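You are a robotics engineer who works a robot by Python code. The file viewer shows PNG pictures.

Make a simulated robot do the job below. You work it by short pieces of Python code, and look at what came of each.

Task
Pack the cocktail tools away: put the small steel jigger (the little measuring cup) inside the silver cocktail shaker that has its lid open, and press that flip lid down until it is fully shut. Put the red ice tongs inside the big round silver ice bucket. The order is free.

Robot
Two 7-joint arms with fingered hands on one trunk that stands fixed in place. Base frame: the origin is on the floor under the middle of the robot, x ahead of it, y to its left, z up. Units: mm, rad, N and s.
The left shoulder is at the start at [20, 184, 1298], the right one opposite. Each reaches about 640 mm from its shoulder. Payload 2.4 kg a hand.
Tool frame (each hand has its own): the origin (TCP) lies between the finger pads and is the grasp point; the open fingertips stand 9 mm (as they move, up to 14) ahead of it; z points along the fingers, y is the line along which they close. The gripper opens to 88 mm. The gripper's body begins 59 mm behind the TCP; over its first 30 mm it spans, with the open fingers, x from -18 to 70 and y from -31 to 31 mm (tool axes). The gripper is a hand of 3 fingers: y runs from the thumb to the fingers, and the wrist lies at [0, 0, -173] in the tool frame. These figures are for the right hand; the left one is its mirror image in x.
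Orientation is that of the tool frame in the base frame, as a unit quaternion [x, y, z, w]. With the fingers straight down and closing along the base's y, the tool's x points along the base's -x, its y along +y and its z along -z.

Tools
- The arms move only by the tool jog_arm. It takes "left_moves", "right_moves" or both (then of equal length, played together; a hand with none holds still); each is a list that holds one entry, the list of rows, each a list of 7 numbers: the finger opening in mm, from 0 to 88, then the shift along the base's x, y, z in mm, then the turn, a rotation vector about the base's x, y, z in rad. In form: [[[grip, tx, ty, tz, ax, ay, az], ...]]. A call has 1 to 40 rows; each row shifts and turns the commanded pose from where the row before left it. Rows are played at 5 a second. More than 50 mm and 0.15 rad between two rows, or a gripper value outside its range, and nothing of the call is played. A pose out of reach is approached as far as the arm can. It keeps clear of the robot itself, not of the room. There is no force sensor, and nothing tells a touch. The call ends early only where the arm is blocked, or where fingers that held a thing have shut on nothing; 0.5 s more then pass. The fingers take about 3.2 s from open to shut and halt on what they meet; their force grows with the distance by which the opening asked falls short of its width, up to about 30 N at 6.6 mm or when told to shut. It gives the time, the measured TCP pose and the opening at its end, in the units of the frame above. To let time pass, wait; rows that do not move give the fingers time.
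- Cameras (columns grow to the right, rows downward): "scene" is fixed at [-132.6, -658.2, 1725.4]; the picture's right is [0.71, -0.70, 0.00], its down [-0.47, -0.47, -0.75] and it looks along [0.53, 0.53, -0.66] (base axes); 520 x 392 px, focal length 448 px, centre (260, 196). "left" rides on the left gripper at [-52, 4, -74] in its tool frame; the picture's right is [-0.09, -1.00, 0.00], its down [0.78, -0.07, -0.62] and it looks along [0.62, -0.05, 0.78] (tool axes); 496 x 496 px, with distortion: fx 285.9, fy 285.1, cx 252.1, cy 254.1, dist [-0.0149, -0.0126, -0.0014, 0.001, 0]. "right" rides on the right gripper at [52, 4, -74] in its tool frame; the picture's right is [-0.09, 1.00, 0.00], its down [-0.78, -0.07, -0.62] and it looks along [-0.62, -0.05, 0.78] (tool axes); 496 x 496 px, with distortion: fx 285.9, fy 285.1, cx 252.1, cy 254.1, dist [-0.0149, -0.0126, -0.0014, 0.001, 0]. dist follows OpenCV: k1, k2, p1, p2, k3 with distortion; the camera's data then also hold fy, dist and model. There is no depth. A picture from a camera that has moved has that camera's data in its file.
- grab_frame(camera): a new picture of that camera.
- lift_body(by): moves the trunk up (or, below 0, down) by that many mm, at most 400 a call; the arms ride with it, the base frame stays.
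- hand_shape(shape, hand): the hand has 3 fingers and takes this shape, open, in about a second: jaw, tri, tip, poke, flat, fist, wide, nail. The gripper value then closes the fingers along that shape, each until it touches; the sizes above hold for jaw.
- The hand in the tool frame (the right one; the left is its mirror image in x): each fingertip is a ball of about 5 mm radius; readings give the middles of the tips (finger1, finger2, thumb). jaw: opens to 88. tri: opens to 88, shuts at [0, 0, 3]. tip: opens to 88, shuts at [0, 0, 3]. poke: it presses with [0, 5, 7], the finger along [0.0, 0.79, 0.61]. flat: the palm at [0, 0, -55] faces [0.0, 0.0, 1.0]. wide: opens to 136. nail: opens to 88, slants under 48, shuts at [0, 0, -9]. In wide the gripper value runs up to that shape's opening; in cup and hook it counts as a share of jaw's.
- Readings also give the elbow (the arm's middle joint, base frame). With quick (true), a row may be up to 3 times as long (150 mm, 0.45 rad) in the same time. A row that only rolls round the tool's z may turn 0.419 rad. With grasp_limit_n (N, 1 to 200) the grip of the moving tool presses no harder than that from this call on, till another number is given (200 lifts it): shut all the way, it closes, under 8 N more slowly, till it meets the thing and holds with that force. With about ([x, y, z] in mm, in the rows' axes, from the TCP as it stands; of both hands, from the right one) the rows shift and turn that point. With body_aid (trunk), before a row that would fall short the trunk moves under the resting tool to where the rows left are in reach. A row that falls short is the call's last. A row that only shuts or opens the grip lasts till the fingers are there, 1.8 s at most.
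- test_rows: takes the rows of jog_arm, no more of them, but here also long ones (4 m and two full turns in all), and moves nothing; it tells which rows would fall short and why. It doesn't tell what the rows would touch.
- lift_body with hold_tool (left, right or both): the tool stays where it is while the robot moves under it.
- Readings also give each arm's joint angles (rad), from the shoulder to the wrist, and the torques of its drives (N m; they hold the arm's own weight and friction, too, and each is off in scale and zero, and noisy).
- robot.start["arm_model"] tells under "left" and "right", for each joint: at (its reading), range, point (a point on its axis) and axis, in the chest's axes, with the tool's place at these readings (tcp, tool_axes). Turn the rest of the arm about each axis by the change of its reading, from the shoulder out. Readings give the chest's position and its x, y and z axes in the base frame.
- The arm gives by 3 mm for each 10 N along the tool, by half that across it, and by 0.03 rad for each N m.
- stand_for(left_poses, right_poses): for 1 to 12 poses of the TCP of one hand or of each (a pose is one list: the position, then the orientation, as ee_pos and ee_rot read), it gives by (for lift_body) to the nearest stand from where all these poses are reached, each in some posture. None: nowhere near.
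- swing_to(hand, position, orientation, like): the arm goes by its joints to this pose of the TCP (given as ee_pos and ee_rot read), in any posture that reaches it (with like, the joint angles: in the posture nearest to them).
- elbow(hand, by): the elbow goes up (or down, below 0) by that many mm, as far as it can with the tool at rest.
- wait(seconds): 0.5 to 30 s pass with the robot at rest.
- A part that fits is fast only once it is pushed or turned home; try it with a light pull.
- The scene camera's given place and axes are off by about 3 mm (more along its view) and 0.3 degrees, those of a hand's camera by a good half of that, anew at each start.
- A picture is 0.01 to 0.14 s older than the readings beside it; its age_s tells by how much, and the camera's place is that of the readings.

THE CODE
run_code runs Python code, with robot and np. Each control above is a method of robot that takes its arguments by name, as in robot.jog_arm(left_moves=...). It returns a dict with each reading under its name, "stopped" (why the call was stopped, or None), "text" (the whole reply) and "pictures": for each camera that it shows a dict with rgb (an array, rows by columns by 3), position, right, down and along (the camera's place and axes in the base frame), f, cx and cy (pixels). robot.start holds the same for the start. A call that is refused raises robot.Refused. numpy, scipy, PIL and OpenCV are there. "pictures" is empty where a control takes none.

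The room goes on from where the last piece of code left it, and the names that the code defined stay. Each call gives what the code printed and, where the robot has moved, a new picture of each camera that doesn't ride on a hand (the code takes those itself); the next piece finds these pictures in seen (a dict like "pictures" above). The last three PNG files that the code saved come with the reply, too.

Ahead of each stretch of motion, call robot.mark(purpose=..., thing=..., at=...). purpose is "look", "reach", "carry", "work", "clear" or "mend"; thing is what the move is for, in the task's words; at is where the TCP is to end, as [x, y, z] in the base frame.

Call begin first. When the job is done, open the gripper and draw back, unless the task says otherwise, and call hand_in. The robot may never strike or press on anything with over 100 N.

Request:
begin()

```text
The code runs in /workdir/runs/start0.
t: 0.0
left_ee_pos: [324.4, -8.5, 1396.9]
left_ee_rot: [0.0, 1.0, 0.0, 0.0]
left_width: 87.9
left_shape: jaw
left_fingertips: [[-8.3, 49.7, 3.0], [7.3, 49.2, 3.6], [0.5, -49.6, 3.4]]
left_joint angles: [2.36, -0.131, 1.395, 0.656, 2.295, 2.011, -0.688]
left_joint torques: [6.6, 2.59, 1.27, -1.27, 0.09, 0.02, -0.01]
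left_elbow: [188.7, 129.1, 1460.0]
right_ee_pos: [252.6, -298.9, 1393.6]
right_ee_rot: [0.0, 1.0, 0.0, 0.0]
right_width: 87.8
right_shape: jaw
right_fingertips: [[7.9, 49.0, 3.9], [-8.3, 48.5, 4.1], [-0.2, -49.7, 2.7]]
right_joint angles: [2.96, -0.168, -0.74, 1.485, 0.246, -1.63, -2.278]
right_joint torques: [3.33, -0.52, -0.59, -2.24, 0.02, -0.02, 0.01]
right_elbow: [80.7, -164.3, 1528.1]
trunk travel left (down, up): [-511.0, 319.0]
chest position: [1.1, 0.9, 1297.1]
chest axes: [[1.0, 0.0, -0.0002], [0.0, 1.0, 0.0001], [0.0002, -0.0001, 1.0]]
at 0 s; pictures: scene
```

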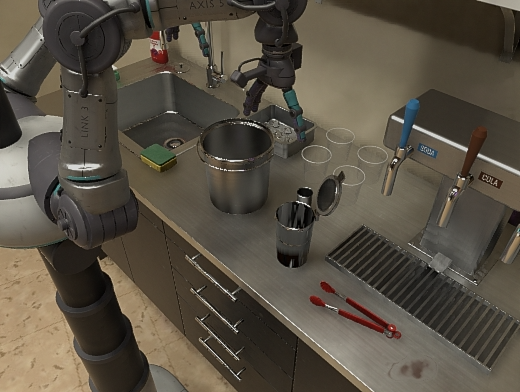

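```python
from PIL import Image
import cv2, json
print(robot.start.keys())
print(robot.start["arm_model"])
P={}
for c in ["scene","left","right"]:
    r=robot.grab_frame(camera=c)
    p=r["pictures"][c]; P[c]=p
    print(c,{k:v for k,v in p.items() if k!="rgb"})
    im=Image.fromarray(p["rgb"]); im=im.resize((im.width*2,im.height*2),Image.LANCZOS); im.save(c+".png")
```

```text
dict_keys(['stopped', 'text', 't', 'left_ee_pos', 'left_ee_rot', 'left_width', 'left_shape', 'left_fingertips', 'left_joint angles', 'left_joint torques', 'left_elbow', 'right_ee_pos', 'right_ee_rot', 'right_width', 'right_shape', 'right_fingertips', 'right_joint angles', 'right_joint torques', 'right_elbow', 'trunk travel left (down, up)', 'chest position', 'chest axes', 'pictures', 'arm_model'])
{'left': {'at': [2.35969, -0.13142, 1.39382, 0.65624, 2.29528, 2.00992, -0.68731], 'range': [[-1.15192, 2.96706], [-0.40143, 2.56563], [-2.56563, 2.56563], [0.03491, 2.51327], [-2.86234, 2.86234], [-2.00713, 2.00713], [-3.00197, 3.00197]], 'point': [[19.7, 123.3, 0.2], [19.7, 184.4, 0.2], [69.8, 175.0, 50.7], [187.7, 127.5, 162.9], [238.7, 96.2, 208.7], [324.9, -8.8, 272.6], [324.9, -8.8, 217.6]], 'axis': [[0.0, -1.0, 0.0001], [-0.7097, 0.0, 0.7045], [-0.6984, 0.1311, -0.7036], [0.7149, 0.1744, -0.6771], [-0.574, 0.6993, -0.4259], [0.7728, 0.6347, 0.0007], [-0.001, 0.0002, 1.0]], 'slides': [False, False, False, False, False, False, False], 'tcp': [325.1, -8.8, 99.5], 'tool_axes': [[-1.0, -0.0004, -0.001], [-0.0004, 1.0, -0.0002], [0.001, -0.0002, -1.0]]}, 'right': {'at': [2.96008, -0.16738, -0.74072, 1.4858, 0.24627, -1.63049, -2.27748], 'range': [[-1.15192, 2.96706], [-0.40143, 2.56563], [-2.56563, 2.56563], [0.03491, 2.51327], [-2.86234, 2.86234], [-2.00713, 2.00713], [-3.00197, 3.00197]], 'point': [[19.7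, -123.1, 0.2], [19.7, -184.2, 0.2], [32.5, -172.3, 69.8], [81.8, -161.8, 231.6], [138.4, -201.8, 261.3], [252.3, -299.2, 270.3], [252.3, -299.2, 215.3]], 'axis': [[0.0, -1.0, 0.0001], [0.9836, 0.0, -0.1803], [0.1778, 0.1667, 0.9698], [0.6416, 0.7276, -0.2427], [0.7585, -0.6489, 0.06], [-0.65, -0.7599, -0.0006], [0.0007, 0.0002, -1.0]], 'slides': [False, False, False, False, False, False, False], 'tcp': [252.4, -299.2, 97.2], 'tool_axes': [[-1.0, 0.0008, -0.0007], [0.0008, 1.0, 0.0002], [0.0007, 0.0002, -1.0]]}}
scene {'position': array([-132.6, -658.2, 1725.4]), 'right': array([ 0.7115, -0.7026,  0.    ]), 'down': array([-0.4669, -0.4728, -0.7473]), 'along': array([ 0.5251,  0.5317, -0.6645]), 'f': 448.3, 'cx': 260.0, 'cy': 196.0, 'age_s': 0.086}
left {'position': array([ 378.6,   -2.9, 1470. ]), 'right': array([ 8.510e-02, -9.964e-01,  6.000e-04]), 'down': array([-0.7814, -0.0664,  0.6205]), 'along': array([-0.6183, -0.0533, -0.7841]), 'f': 285.9, 'cx': 252.1, 'cy': 254.1, 'fy': 285.1, 'dist': array([-0.0149, -0.0126, -0.0014,  0.001 ,  0.    ]), 'model': 'radial', 'age_s': 0.086}
right {'position': array([ 201.2, -294.1, 1469. ]), 'right': array([0.085 , 0.9964, 0.0011]), 'down': array([ 0.7813, -0.0673,  0.6205]), 'along': array([ 0.6184, -0.0519, -0.7842]), 'f': 285.9, 'cx': 252.1, 'cy': 254.1, 'fy': 285.1, 'dist': array([-0.0149, -0.0126, -0.0014,  0.001 ,  0.    ]), 'model': 'radial', 'age_s': 0.094}
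at 0 s; pictures: scene.png, left.png, right.png
```

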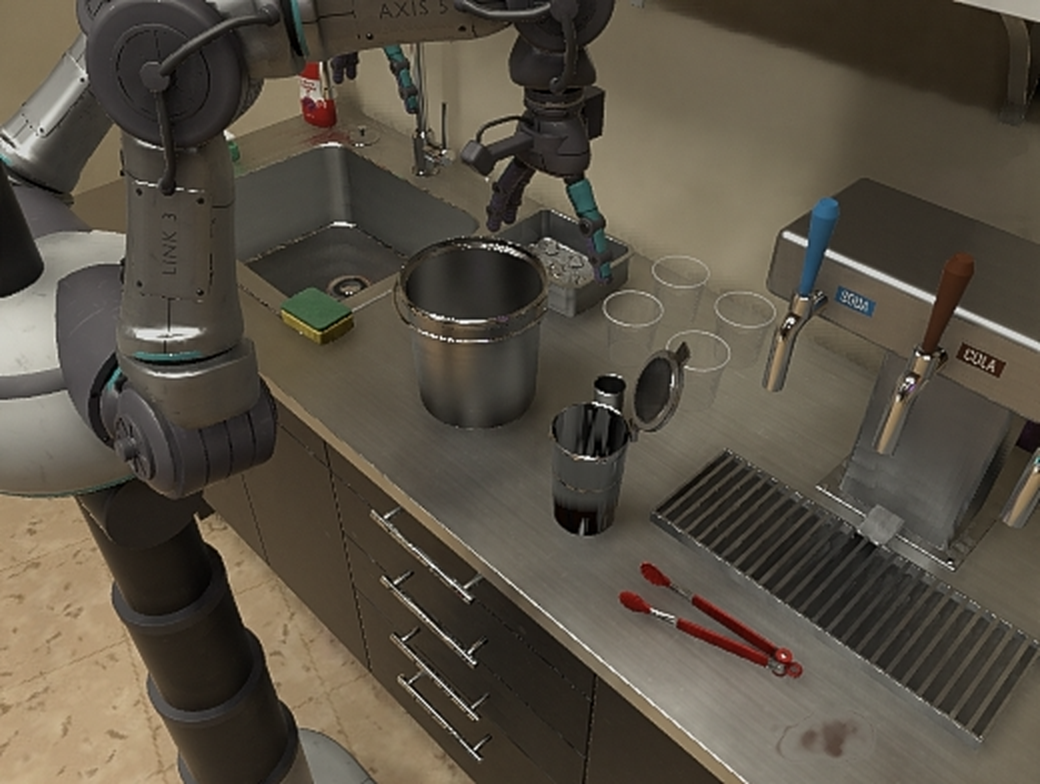

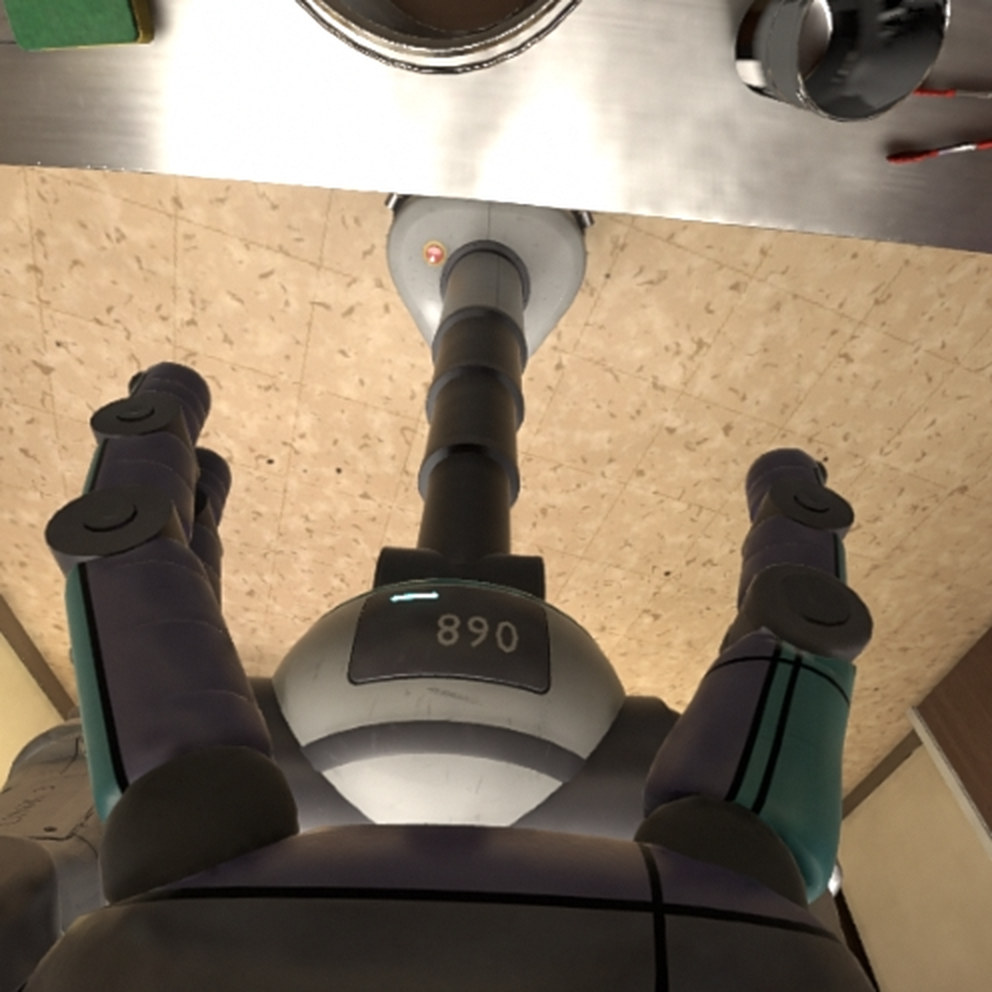

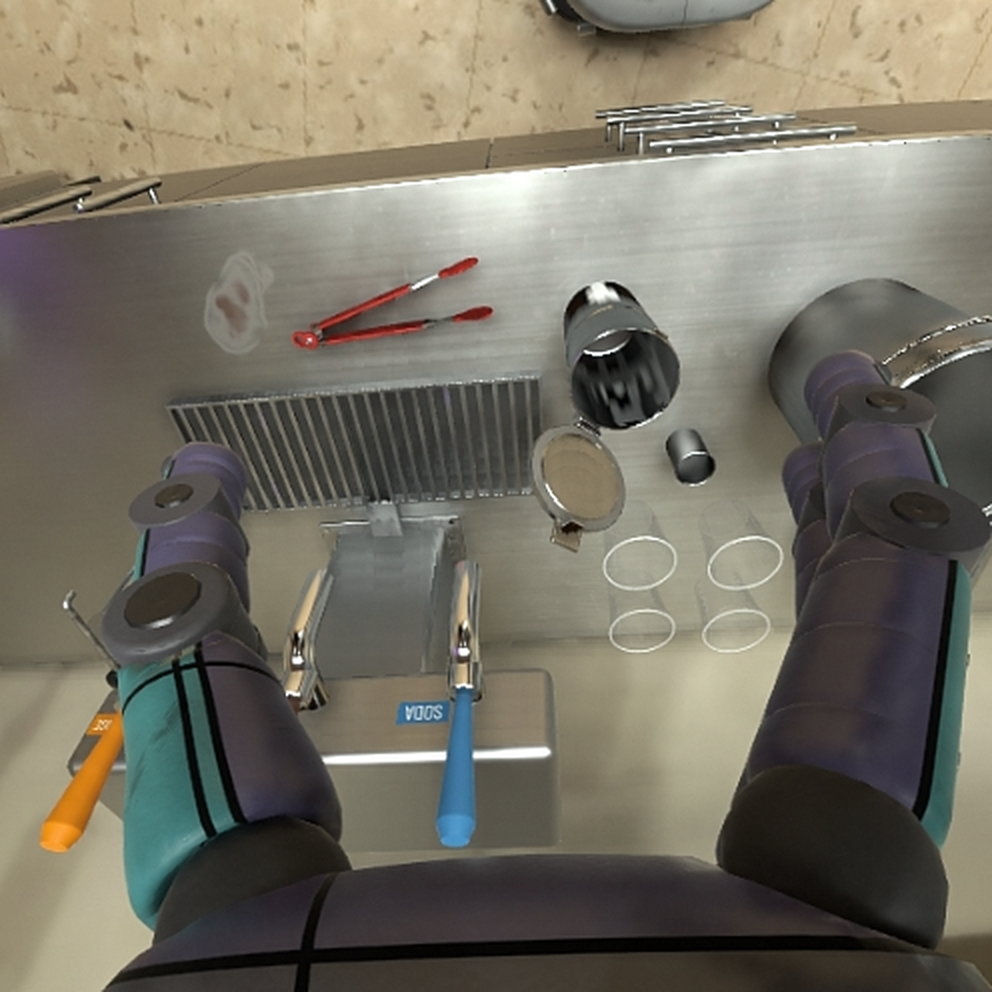

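```python
from scipy.spatial.transform import Rotation as Rot
from PIL import ImageDraw
np.set_printoptions(precision=3,suppress=True)
def ray(p,u,v):
    if 'dist' in p:
        K=np.array([[p['f'],0,p['cx']],[0,p['fy'],p['cy']],[0,0,1]])
        x,y=cv2.undistortPoints(np.array([[[u,v]]],float),K,np.array(p['dist']))[0,0]
    else: x,y=(u-p['cx'])/p['f'],(v-p['cy'])/p['f']
    d=x*np.array(p['right'])+y*np.array(p['down'])+np.array(p['along'])
    return np.array(p['position'],float),d/np.linalg.norm(d)
def proj(p,X):
    X=np.atleast_2d(np.array(X,float))-p['position']
    c=np.stack([X@p['right'],X@p['down'],X@p['along']],1)
    K=np.array([[p['f'],0,p['cx']],[0,p.get('fy',p['f']),p['cy']],[0,0,1]])
    return cv2.projectPoints(c,np.zeros(3),np.zeros(3),K,np.array(p.get('dist',np.zeros(5))))[0][:,0]
def onz(p,u,v,z):
    o,d=ray(p,u,v); return o+d*(z-o[2])/d[2]
def tri(*obs):
    A=np.zeros((3,3));b=np.zeros(3);R=[]
    for p,u,v in obs:
        o,d=ray(p,u,v);M=np.eye(3)-np.outer(d,d);A+=M;b+=M@o;R.append((M,o))
    X=np.linalg.solve(A,b);return X,[round(float(np.linalg.norm(M@(X-o))),1) for M,o in R]
def crop(p,box,s,name,pts=None,step=10,gam=1.0):
    x0,y0,x1,y1=box
    a=(255*(p['rgb']/255.)**gam).astype(np.uint8)
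    im=Image.fromarray(a).crop(box).resize(((x1-x0)*s,(y1-y0)*s),Image.BICUBIC)
    d=ImageDraw.Draw(im)
    for x in range(-(-x0//step)*step,x1,step):
        X=(x-x0+.5)*s; d.line([X,0,X,7],fill='yellow'); d.text((X+2,7),str(x),fill='yellow')
    for y in range(-(-y0//step)*step,y1,step):
        Y=(y-y0+.5)*s; d.line([0,Y,7,Y],fill='yellow'); d.text((9,Y-5),str(y),fill='yellow')
    if pts is not None:
        for u,v in proj(p,pts):
            X,Y=(u-x0+.5)*s,(v-y0+.5)*s; d.ellipse([X-1.2,Y-1.2,X+1.2,Y+1.2],fill=(0,255,0))
    im.save(name)
P0=dict(P)
crop(P0['scene'],(260,160,370,280),9,'a.png')
crop(P0['right'],(255,130,375,290),7,'b.png')
crop(P0['scene'],(300,270,410,350),9,'c.png')
```

```text
at 0 s; pictures: a.png, b.png, c.png
```

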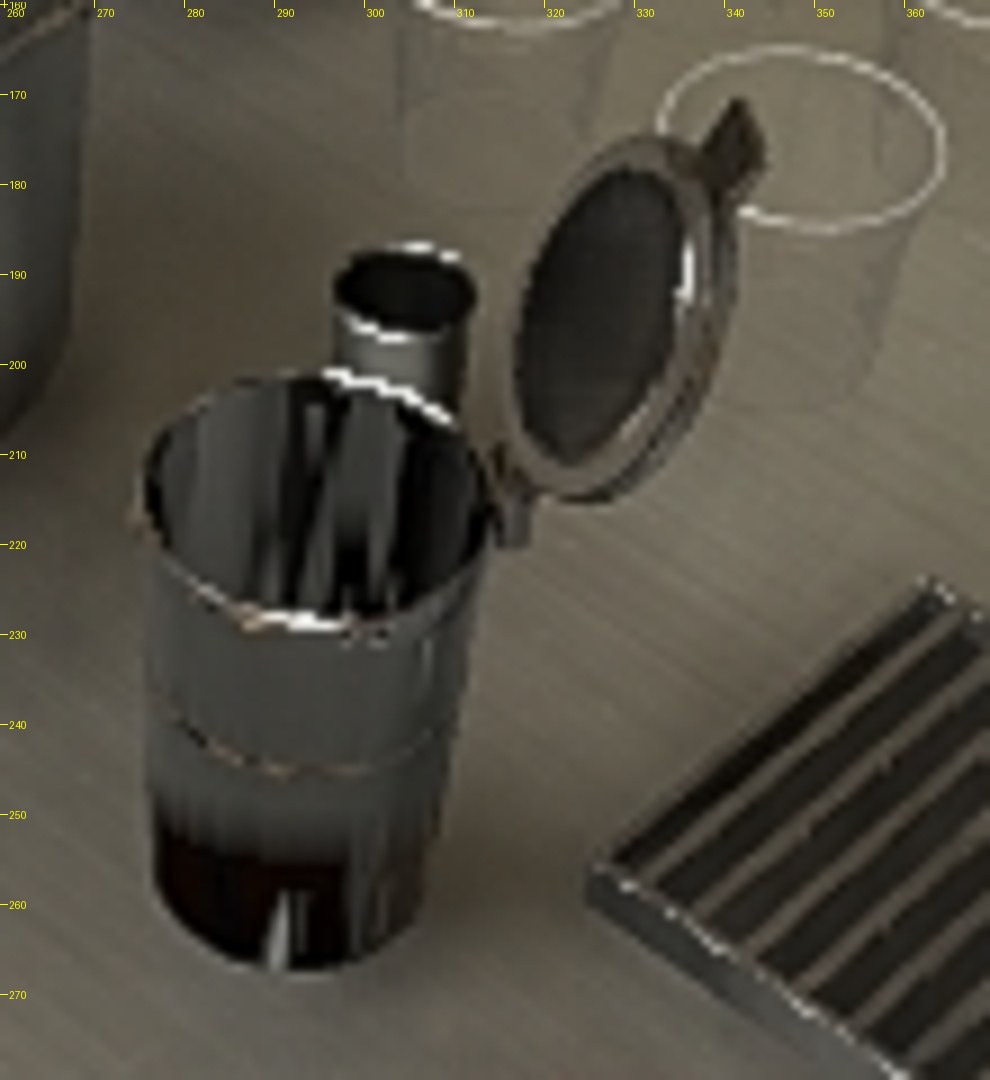

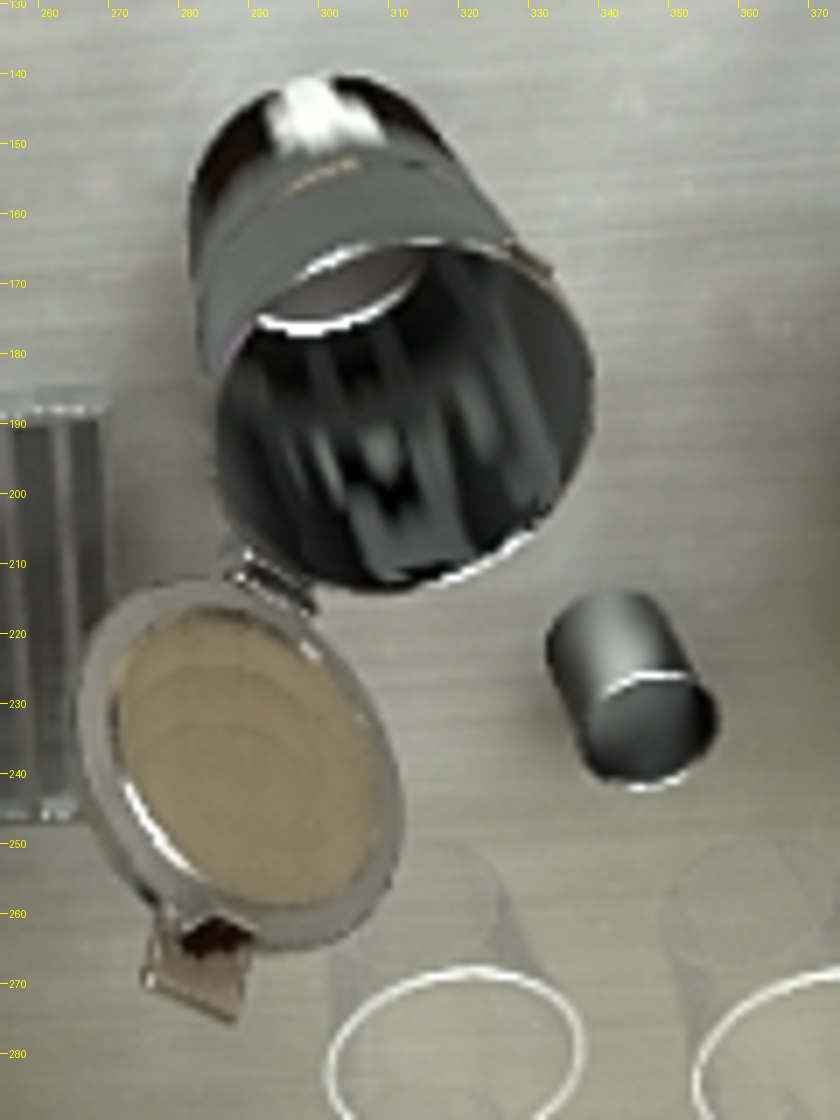

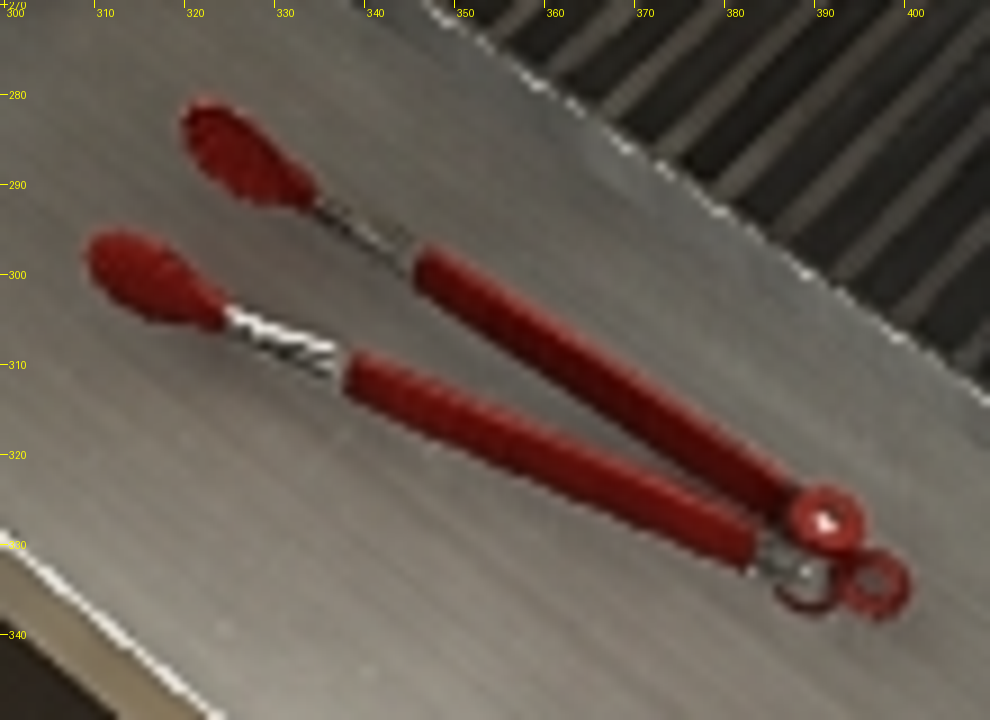

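```python
crop(P0['right'],(135,115,260,190),8,'a.png')
crop(P0['scene'],(185,105,290,225),9,'b.png')
crop(P0['right'],(370,125,496,280),7,'c.png')
```

```text
at 0 s; pictures: a.png, b.png, c.png
```

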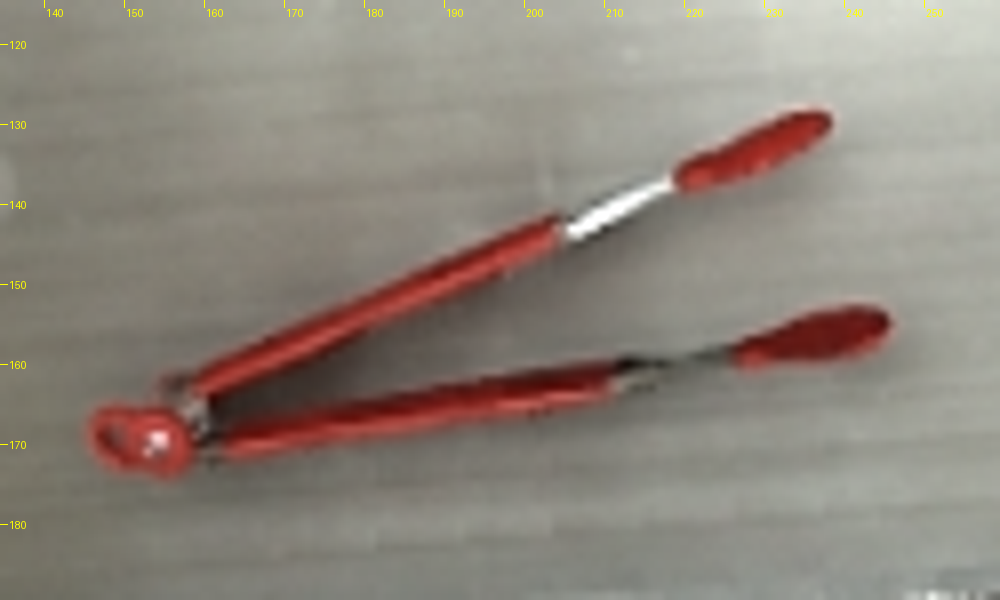

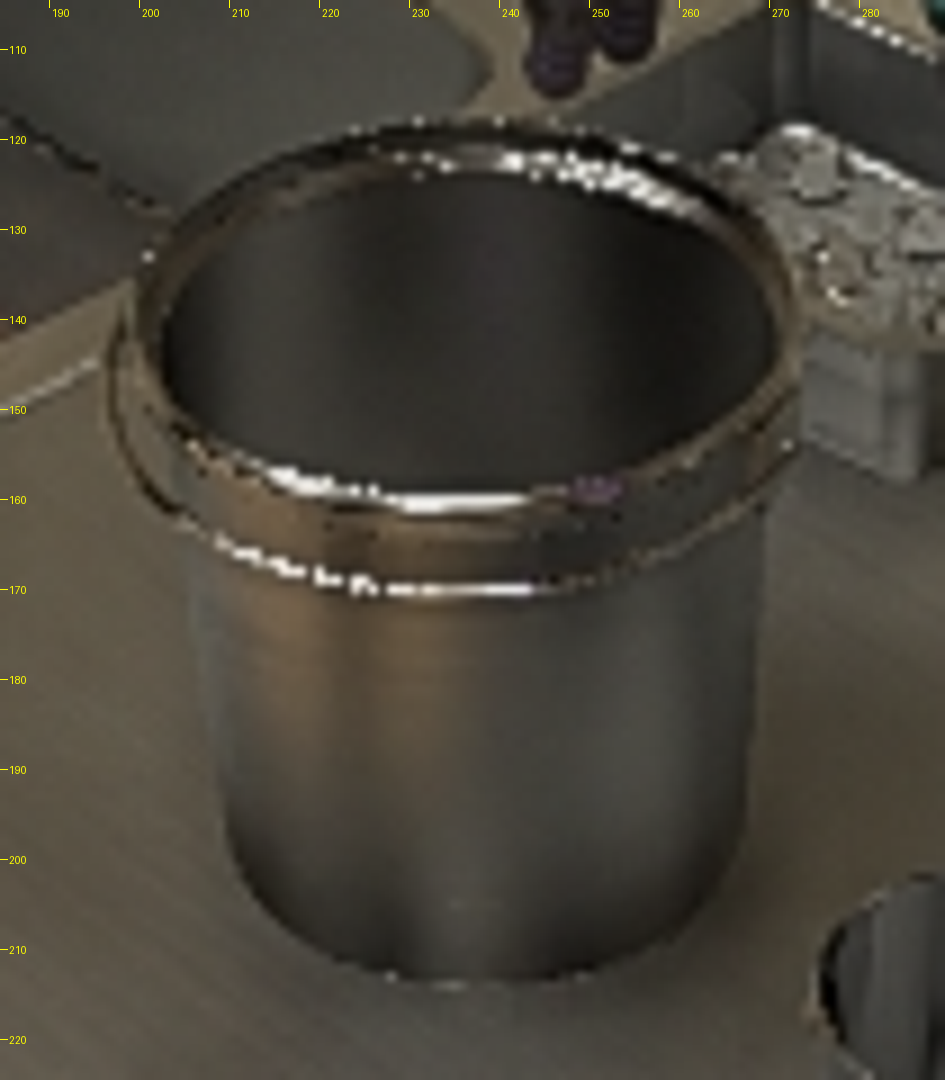

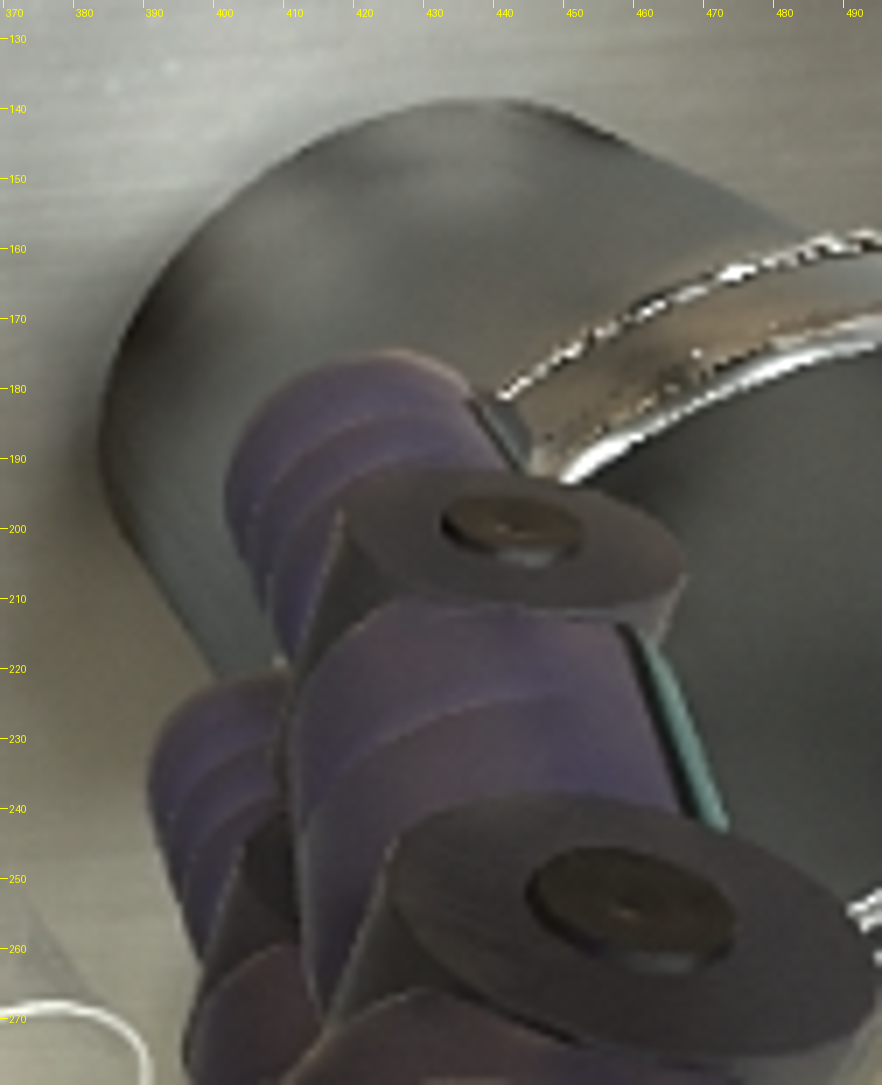

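```python
S,R_,L=P0['scene'],P0['right'],P0['left']
F={'pivot':((391.3,327.6),(154.2,169.5)),
'ring':((396.6,334.4),(149.3,169)),
'tipnear':((309.3,298),(238.4,129.5)),
'tipfar':((320.5,282.5),(245.8,154.6)),
'sl_near':((338.3,310.5),(204.5,143)),
'sl_far':((346.3,298.6),(211.5,162.2)),
'head_near':((324.7,304.3),(218.8,137.2)),
'head_far':((334.5,291.7),(226,158.8)),
'shaker_rim':((294.8,215),(312.3,189)),
'jig_rim':((304.4,192),(347.4,233.8)),
'hinge':((316,213.5),(293.5,212.8)),
'tab1':((341.8,170.5),(288,275.3)),
'tab2':((344.6,177),(275,270)),
'tray':((326,256),(269.5,187.8)),
'tray2':((363,224.7),(267,246.5)),
'cup':((348.7,175),(319.5,281)),
'stain':((414,369),(116,151)),
}
T={}
for k,(a,b) in F.items():
    T[k],e=tri((S,*a),(R_,*b)); print(k,T[k],e)
from scipy.optimize import least_squares
def fitcirc(obs,x0,fixz=None):
    def res(x):
        r=[]
        for p,pts in obs:
            for u,v in pts:
                X=onz(p,u,v,x[2] if fixz is None else fixz); r.append(np.hypot(*(X[:2]-x[:2]))-x[3])
        return r
    s=least_squares(res,x0); return s.x,np.std(s.fun)
def c2p(box,s,pts): return [(box[0]+x/s-.5,box[1]+y/s-.5) for x,y in pts]
def circ(c,r,n=60): 
    t=np.linspace(0,2*np.pi,n,endpoint=False); return np.stack([c[0]+r*np.cos(t),c[1]+r*np.sin(t),c[2]+0*t],1)
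sh=fitcirc([(S,c2p((260,160),9,[(143,490),(175,420),(240,385),(325,375),(410,395),(470,450),(492,510),(465,575),(400,615),(320,623),(240,610),(170,560)])),
 (R_,c2p((255,130),7,[(215,420),(240,340),(310,265),(420,240),(500,250),(570,305),(594,385),(570,480),(510,545),(400,590),(300,565),(235,500)]))],[350,-200,1150,40]);print('shaker rim',sh)
jg=fitcirc([(S,c2p((260,160),9,[(333,290),(360,255),(415,246),(460,262),(477,295),(450,328),(395,337),(355,322)])),
 (R_,c2p((255,130),7,[(582,745),(605,694),(650,675),(700,688),(718,722),(690,770),(645,787),(600,775)]))],[450,-150,1100,18]);print('jig rim',jg)
bk=fitcirc([(S,c2p((185,105),9,[(150,340),(200,235),(310,165),(480,140),(650,175),(760,255),(785,330),(740,415),(620,480),(450,502),(290,478),(185,420)])),
 (R_,c2p((370,125),7,[(570,478),(640,430),(750,375),(850,345),(865,912)]))],[400,0,1200,80]);print('bucket rim',bk)
crop(L,(130,0,496,100),3,'a.png',np.vstack([circ(sh[0],sh[0][3]),circ(bk[0],bk[0][3])]),step=20)
```

```text
pivot [ 391.566 -494.245  949.857] [0.8, 0.8]
ring [ 393.752 -507.626  938.611] [0.9, 0.9]
tipnear [ 338.784 -329.614  934.518] [0.3, 0.3]
tipfar [ 384.202 -321.22   937.521] [0.6, 0.6]
sl_near [ 355.509 -393.167  938.426] [0.4, 0.4]
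sl_far [ 391.801 -386.595  937.372] [0.7, 0.7]
head_near [ 346.54  -365.107  940.752] [1.0, 1.0]
head_far [ 387.64  -358.33   937.874] [0.6, 0.6]
shaker_rim [ 407.562 -216.708 1053.457] [0.8, 0.8]
jig_rim [ 558.395 -121.383  968.053] [0.5, 0.5]
hinge [ 447.495 -244.925 1051.34 ] [1.0, 1.0]
tab1 [ 490.266 -265.235 1157.726] [0.6, 0.6]
tab2 [ 474.907 -283.966 1160.729] [1.0, 1.0]
tray [ 456.118 -279.86   932.662] [0.4, 0.4]
tray2 [ 581.233 -292.006  958.16 ] [3.4, 3.4]
cup [ 661.462 -179.644  999.446] [0.6, 0.6]
stain [ 360.529 -567.043  925.401] [1.6, 1.6]
shaker rim (array([ 407.342, -217.002, 1055.426,   42.376]), np.float64(0.779254580727359))
jig rim (array([ 558.757, -121.666,  968.529,   20.375]), np.float64(0.5865110349827141))
bucket rim (array([ 464.409,   28.485, 1102.695,   85.427]), np.float64(1.4813990912803428))
at 0 s; pictures: a.png
```

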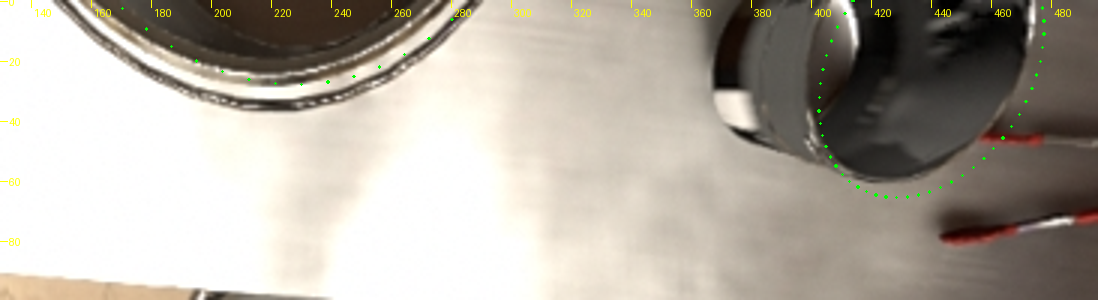

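```python
crop(L,(360,0,496,100),8,'a.png')
crop(L,(135,0,300,60),6,'b.png')
crop(S,(370,80,520,260),6,'c.png')
```

```text
at 0 s; pictures: a.png, b.png, c.png
```

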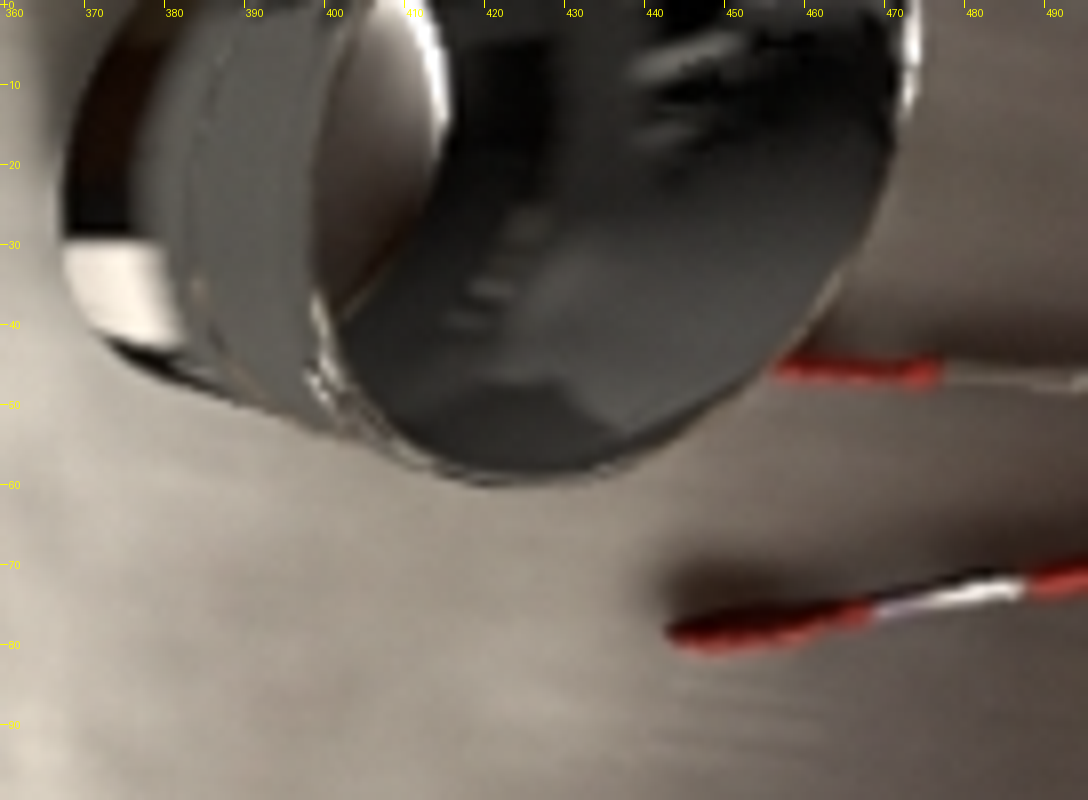

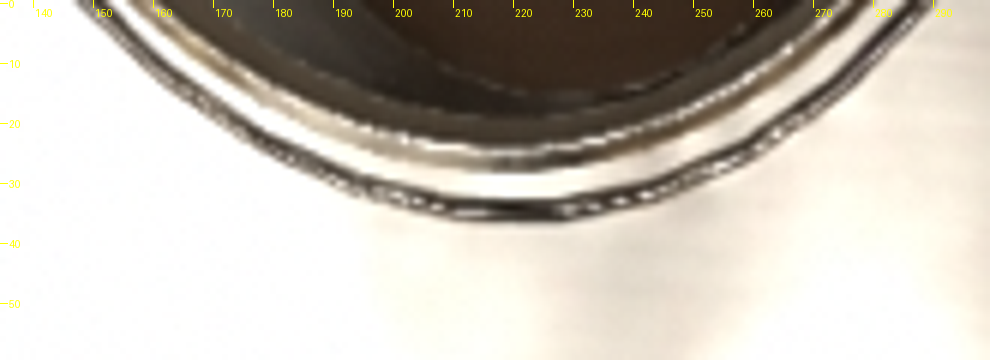

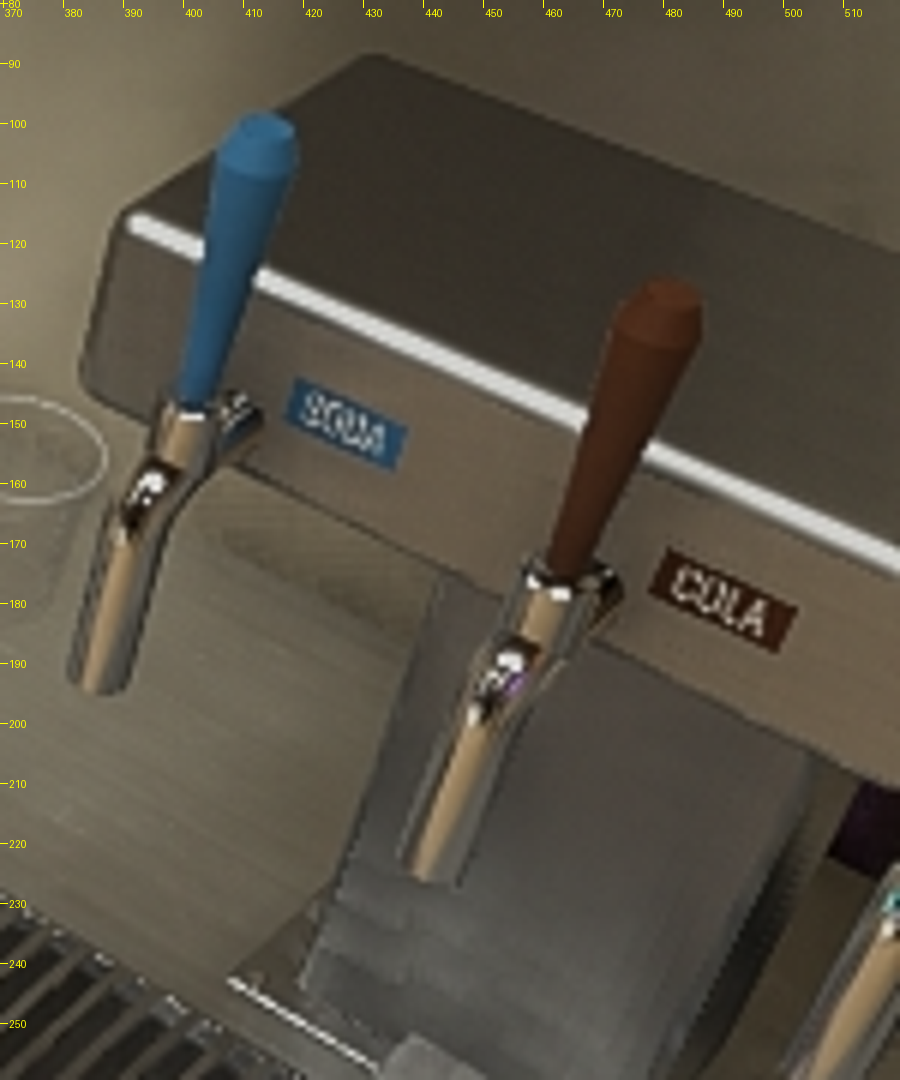

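```python
st=robot.start
def tips(r,h): return np.array(r[h+'_ee_pos'])+Rot.from_quat(r[h+'_ee_rot']).apply(np.array(r[h+'_fingertips']))
tp=np.vstack([tips(st,'right'),tips(st,'left')]);print(tp,proj(S,tp))
crop(S,(155,0,325,150),6,'a.png',tp)
crop(R_,(0,150,496,450),2,'b.png',tp[:3],step=20)
crop(R_,(190,270,290,430),6,'c.png')
```

```text
[[ 244.7 -249.9 1389.7]
 [ 260.9 -250.4 1389.5]
 [ 252.8 -348.6 1390.9]
 [ 332.7   41.2 1393.9]
 [ 317.1   40.7 1393.3]
 [ 323.9  -58.1 1393.5]] [[247.061 112.886]
 [255.463 108.986]
 [303.126 137.914]
 [174.069  35.115]
 [167.417  37.862]
 [204.299  52.859]]
at 0 s; pictures: a.png, b.png, c.png
```

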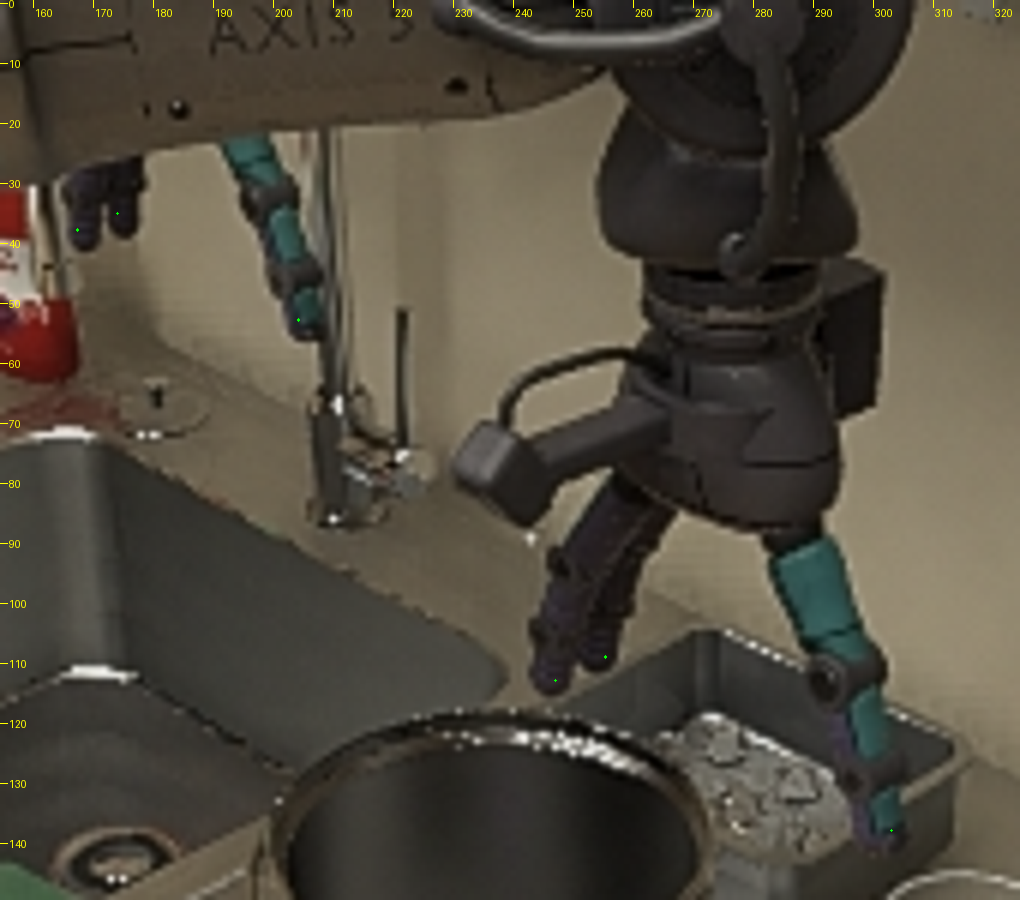

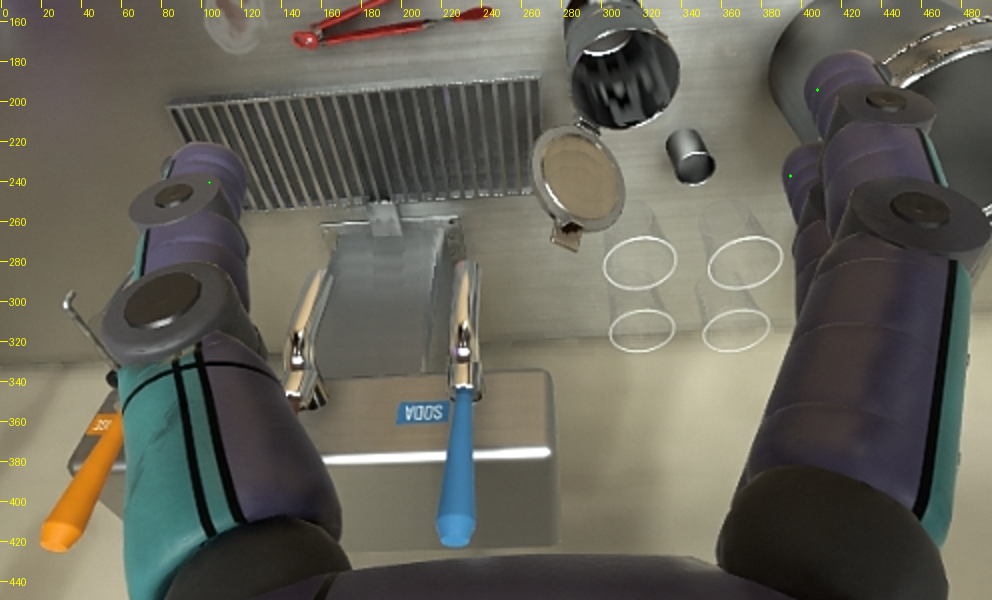

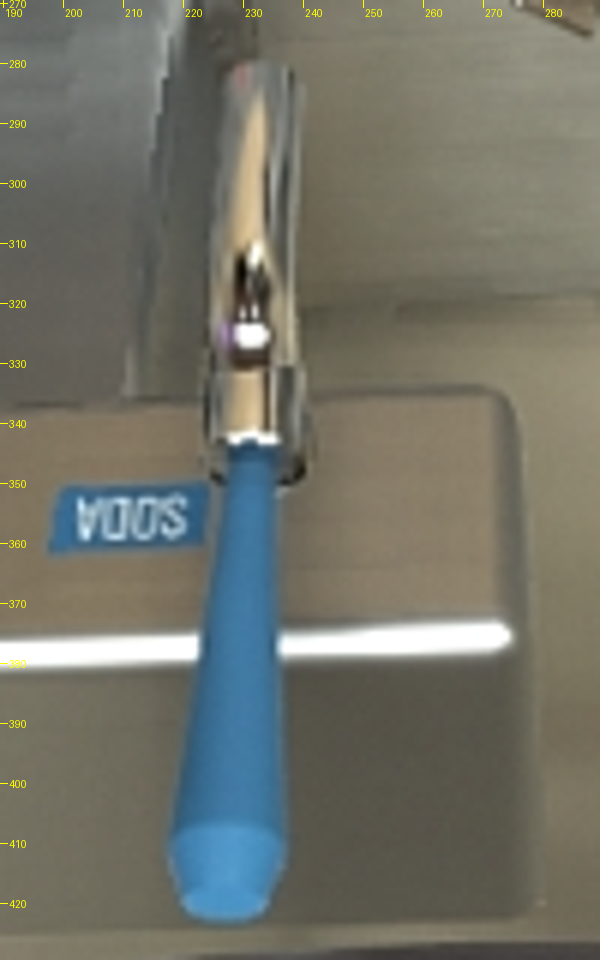

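```python
def pert(p,x):
    q=dict(p); A=np.array([p['right'],p['down'],p['along']]).T
    A2=A@Rot.from_rotvec(x[3:6]).as_matrix()
    q['position']=p['position']+A@x[:3]; q['right'],q['down'],q['along']=A2.T; return q
IM={'S':('scene',S),'R':('right',R_),'L':('left',L)}
PT={k:[('S',*a),('R',*b)] for k,(a,b) in F.items() if k not in('tray2','stain','shaker_rim','jig_rim')}
PT['tipnear'].append(('L',442.7,78.7));PT['head_near'].append(('L',468.7,75.7));PT['sl_near'].append(('L',487.6,72.5));PT['head_far'].append(('L',477.3,46.2))
PT['soda_top']=[('S',413.8,100.7),('R',227,420)]
PT['soda_base']=[('S',401.9,147),('R',231.5,343.5)]
PT['soda_spout']=[('S',385.6,193),('R',233,281)]
PT['lab1']=[('S',437.5,151),('R',197.5,361.5)]
PT['lab2']=[('S',435.2,158.3),('R',199.3,350.8)]
PT['lab3']=[('S',416.7,149.5),('R',224.3,350)]
PT['lab4']=[('S',418.8,142.3),('R',223,360.7)]
CI={'shaker':([('S',c2p((260,160),9,[(143,490),(175,420),(240,385),(325,375),(410,395),(470,450),(492,510),(465,575),(400,615),(320,623),(240,610),(170,560)])),
 ('R',c2p((255,130),7,[(215,420),(240,340),(310,265),(420,240),(500,250),(570,305),(594,385),(570,480),(510,545),(400,590),(300,565),(235,500)])),
 ('L',c2p((360,0),8,[(345,30),(315,160),(320,310),(380,430),(530,480),(660,448),(770,370),(835,285),(900,140),(913,30)]))],[407,-217,1055,42]),
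 'jig':([('S',c2p((260,160),9,[(333,290),(360,255),(415,246),(460,262),(477,295),(450,328),(395,337),(355,322)])),
 ('R',c2p((255,130),7,[(582,745),(605,694),(650,675),(700,688),(718,722),(690,770),(645,787),(600,775)]))],[558,-121,968,20]),
 'bucket':([('S',c2p((185,105),9,[(150,340),(200,235),(310,165),(480,140),(650,175),(760,255),(785,330),(740,415),(620,480),(450,502),(290,478),(185,420)])),
 ('R',c2p((370,125),7,[(570,478),(640,430),(750,375),(850,345),(865,912)])),('L',c2p((135,0),6,[(160,15),(280,100),(500,150),(700,110),(840,10)]))],[464,28,1102,85])}
def BA(IM,PT,CI,known=[]):
    cams=['scene','right','left']; pk=list(PT); ck=list(CI)
    x0=np.concatenate([np.zeros(18)]+[tri(*[(IM[i][1],u,v) for i,u,v in PT[k]])[0] for k in pk]+[CI[k][1] for k in ck])
    sig=np.concatenate([[2,2,4]+[.004]*3,[1.3]*3+[.0025]*3,[1.3]*3+[.0025]*3])
    def res(x):
        Q={i:pert(p,x[6*cams.index(c):][:6]) for i,(c,p) in IM.items()}
        r=list(x[:18]/sig); o=18
        for k in pk:
            for i,u,v in PT[k]: r+=list((proj(Q[i],x[o:o+3])[0]-(u,v))/.6)
            o+=3
        for k in ck:
            c=x[o:o+4];o+=4
            for i,pts in CI[k][0]:
                for u,v in pts:
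                    X=onz(Q[i],u,v,c[2]); r.append((np.hypot(*(X[:2]-c[:2]))-c[3])/(np.linalg.norm(X-Q[i]['position'])/Q[i]['f']*(1.5 if k=='bucket' else .6)))
        for i,X,u,v in known: r+=list((proj(Q[i],X)[0]-(u,v))/1.0)
        return np.array(r)
    s=least_squares(res,x0,x_scale=np.concatenate([sig,np.ones(len(x0)-18)]),loss='soft_l1'); x=s.x
    out={};o=18
    for k in pk: out[k]=x[o:o+3];o+=3
    for k in ck: out[k]=x[o:o+4];o+=4
    return {c:x[6*j:6*j+6] for j,c in enumerate(cams)},out,np.std(s.fun)
KN=[('S',tp[0],246.3,112.2),('S',tp[1],254.3,108.3),('S',tp[2],302,138),('S',tp[3],175,36.3),('S',tp[4],168.6,38.6),('S',tp[5],205.3,53.5)]
CAL,O,e=BA(IM,PT,CI,KN);print(CAL,e)
for k,v in O.items():print(k,v)
Sc,Rc,Lc=pert(S,CAL['scene']),pert(R_,CAL['right']),pert(L,CAL['left'])
# shaker bottom
print(fitcirc([(Sc,c2p((260,160),9,[(156,890),(200,940),(290,970),(370,957),(418,915)])),(Rc,c2p((255,130),7,[(192,200),(215,135),(270,88),(340,76),(400,95)])),(Lc,c2p((360,0),8,[(110,15),(70,130),(60,240),(85,320)]))],[407,-217,925,35]))
```

```text
{'scene': array([  0.804,   1.078, -11.164,  -0.001,  -0.   ,  -0.003]), 'right': array([ 0.022,  0.059,  2.404, -0.001,  0.001,  0.   ]), 'left': array([ 1.027, -0.105,  0.262, -0.001, -0.   ,  0.004])} 0.5677560688561718
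pivot [ 397.868 -497.819  938.172]
ring [ 400.192 -511.503  926.582]
tipnear [ 343.965 -328.905  920.121]
tipfar [ 389.436 -321.14   926.341]
sl_near [ 361.066 -394.927  927.048]
sl_far [ 397.719 -387.932  925.854]
head_near [ 352.79  -365.828  926.899]
head_far [ 393.926 -359.225  926.061]
hinge [ 453.18  -243.908 1043.895]
tab1 [ 495.827 -264.548 1152.768]
tab2 [ 480.497 -283.551 1155.756]
tray [ 462.727 -279.105  921.748]
cup [ 670.431 -177.268  991.362]
soda_top [ 553.45  -352.868 1329.598]
soda_base [ 553.851 -352.965 1227.043]
soda_spout [ 531.586 -353.321 1122.099]
lab1 [ 587.591 -408.88  1231.542]
lab2 [ 588.25  -408.81  1213.196]
lab3 [ 586.9   -369.228 1214.572]
lab4 [ 585.781 -369.707 1233.134]
shaker [ 411.942 -215.546 1048.168   43.196]
jig [ 565.651 -118.654  960.125   20.725]
bucket [ 467.912   34.946 1097.209   87.261]
(array([ 413.217, -215.605,  912.872,   37.746]), np.float64(0.5879779909932191))
at 0 s; pictures: none, as the robot has not moved
```

```python
def unit(v): v=np.array(v,float); return v/np.linalg.norm(v)
def hd(a): a=np.radians(a); return np.array([np.cos(a),np.sin(a),0])
Z=np.array([0,0,1.])
def ori(psi,beta=0,lat=0):
    # psi: heading of tool x; beta: fingers lean away from tool x (wrist toward the camera side); lat: turn about the level x
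    x=hd(psi); z=-Z; y=np.cross(z,x)
    R=Rot.from_matrix(np.array([x,y,z]).T)
    return R*Rot.from_rotvec([np.radians(lat),0,0])*Rot.from_rotvec([0,-np.radians(beta),0])
def wrist(p,R): return np.array(p)+R.apply([0,0,-173])
piv=O['pivot']; tm=(O['tipnear']+O['tipfar'])/2; u=unit((tm-piv)*[1,1,0]); psiT=np.degrees(np.arctan2(u[1],u[0]));print(u,psiT,np.linalg.norm(tm-piv))
g=piv+u*35; g[2]=928
poses={'tongs':(g,ori(psiT,0,-8)),'bucket':(np.array([468,35,1030])+hd(26)*40,ori(206,47)),'bucket_hi':(np.array([468,35,1236])+hd(26)*25,ori(206,55)),
'jig':([566,-119,947],ori(187,37)),'sh_hi':([412,-215,1110],ori(180,0)),'sh_lo':([412,-215,990],ori(180,0)),'lid':([503,-284,1150],ori(165,25))}
for k,(p,R) in poses.items():
    w=wrist(p,R); print(k,np.array(p),w,np.hypot(w[0]-20.8,w[1]+183.3),np.linalg.norm(w-[20.8,-183.3,1128]))
    print('   ',robot.stand_for(right_poses=[list(map(float,p))+list(R.as_quat())])['text'])
print(robot.stand_for(right_poses=[list(map(float,p))+list(R.as_quat()) for p,R in poses.values()])['text'])
# bucket floor and outer bottom
for z in [915,930,950,980]:
    print(z,[round(float(np.hypot(*(onz(Lc,a,b,z)[:2]-O['bucket'][:2]))),1) for a,b in c2p((135,0),6,[(365,5),(440,62),(500,85),(570,92),(660,72),(745,20)])])
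print([round(float(np.hypot(*(onz(Sc,a,b,915)[:2]-O['bucket'][:2]))),1) for a,b in c2p((185,105),9,[(235,870),(300,945),(460,987),(600,972),(700,910)])])
print([round(float(np.hypot(*(onz(Rc,a,b,915)[:2]-O['bucket'][:2]))),1) for a,b in c2p((370,125),7,[(98,440),(140,300),(280,160),(480,98)])])
crop(S,(215,0,325,150),7,'a.png',np.array(st['right_ee_pos'])+Rot.from_quat(st['right_ee_rot']).apply([[0,0,0],[52,4,-74],[0,0,-59],[0,0,-91],[0,0,-118],[0,0,-173],[70,4,-80]]),gam=.6)
```

```text
[-0.178  0.984 -0.   ] 100.22458631379041 176.219261085897
tongs [ 391.655 -463.375  928.   ] [ 367.96  -467.648 1099.316] 448.74761325500197 449.66339710278083
    by: None
bucket [ 503.952   52.535 1030.   ] [ 390.233   -2.93  1147.986] 411.11296245426286 411.5984654412319
    by: -100.0
bucket_hi [ 490.47    45.959 1236.   ] [ 363.099  -16.164 1335.229] 380.9238518658018 433.6435457366433
    by: 100.0
jig [ 566 -119  947] [ 462.662 -131.688 1085.164] 444.86609127507285 446.92367013312594
    by: None
sh_hi [ 412 -215 1110] [ 412. -215. 1283.] 392.4822671153437 421.98024835292944
    by: 0.0
sh_lo [ 412 -215  990] [ 412. -215. 1163.] 392.4822671153437 394.0397568773993
    by: -100.0
lid [ 503 -284 1150] [ 432.378 -265.077 1306.791] 419.6238483146137 456.12551357542276
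    by: 0.0
by: None
915 [75.2, 74.6, 73.8, 72.8, 72.1, 72.3]
930 [74.4, 74.4, 74.0, 73.3, 72.8, 72.9]
950 [73.6, 74.3, 74.3, 74.0, 73.7, 73.6]
980 [72.5, 74.3, 74.9, 75.1, 75.0, 74.8]
[78.4, 79.8, 79.1, 81.6, 80.9]
[78.6, 77.7, 76.5, 76.5]
at 0 s; pictures: scene, a.png
```

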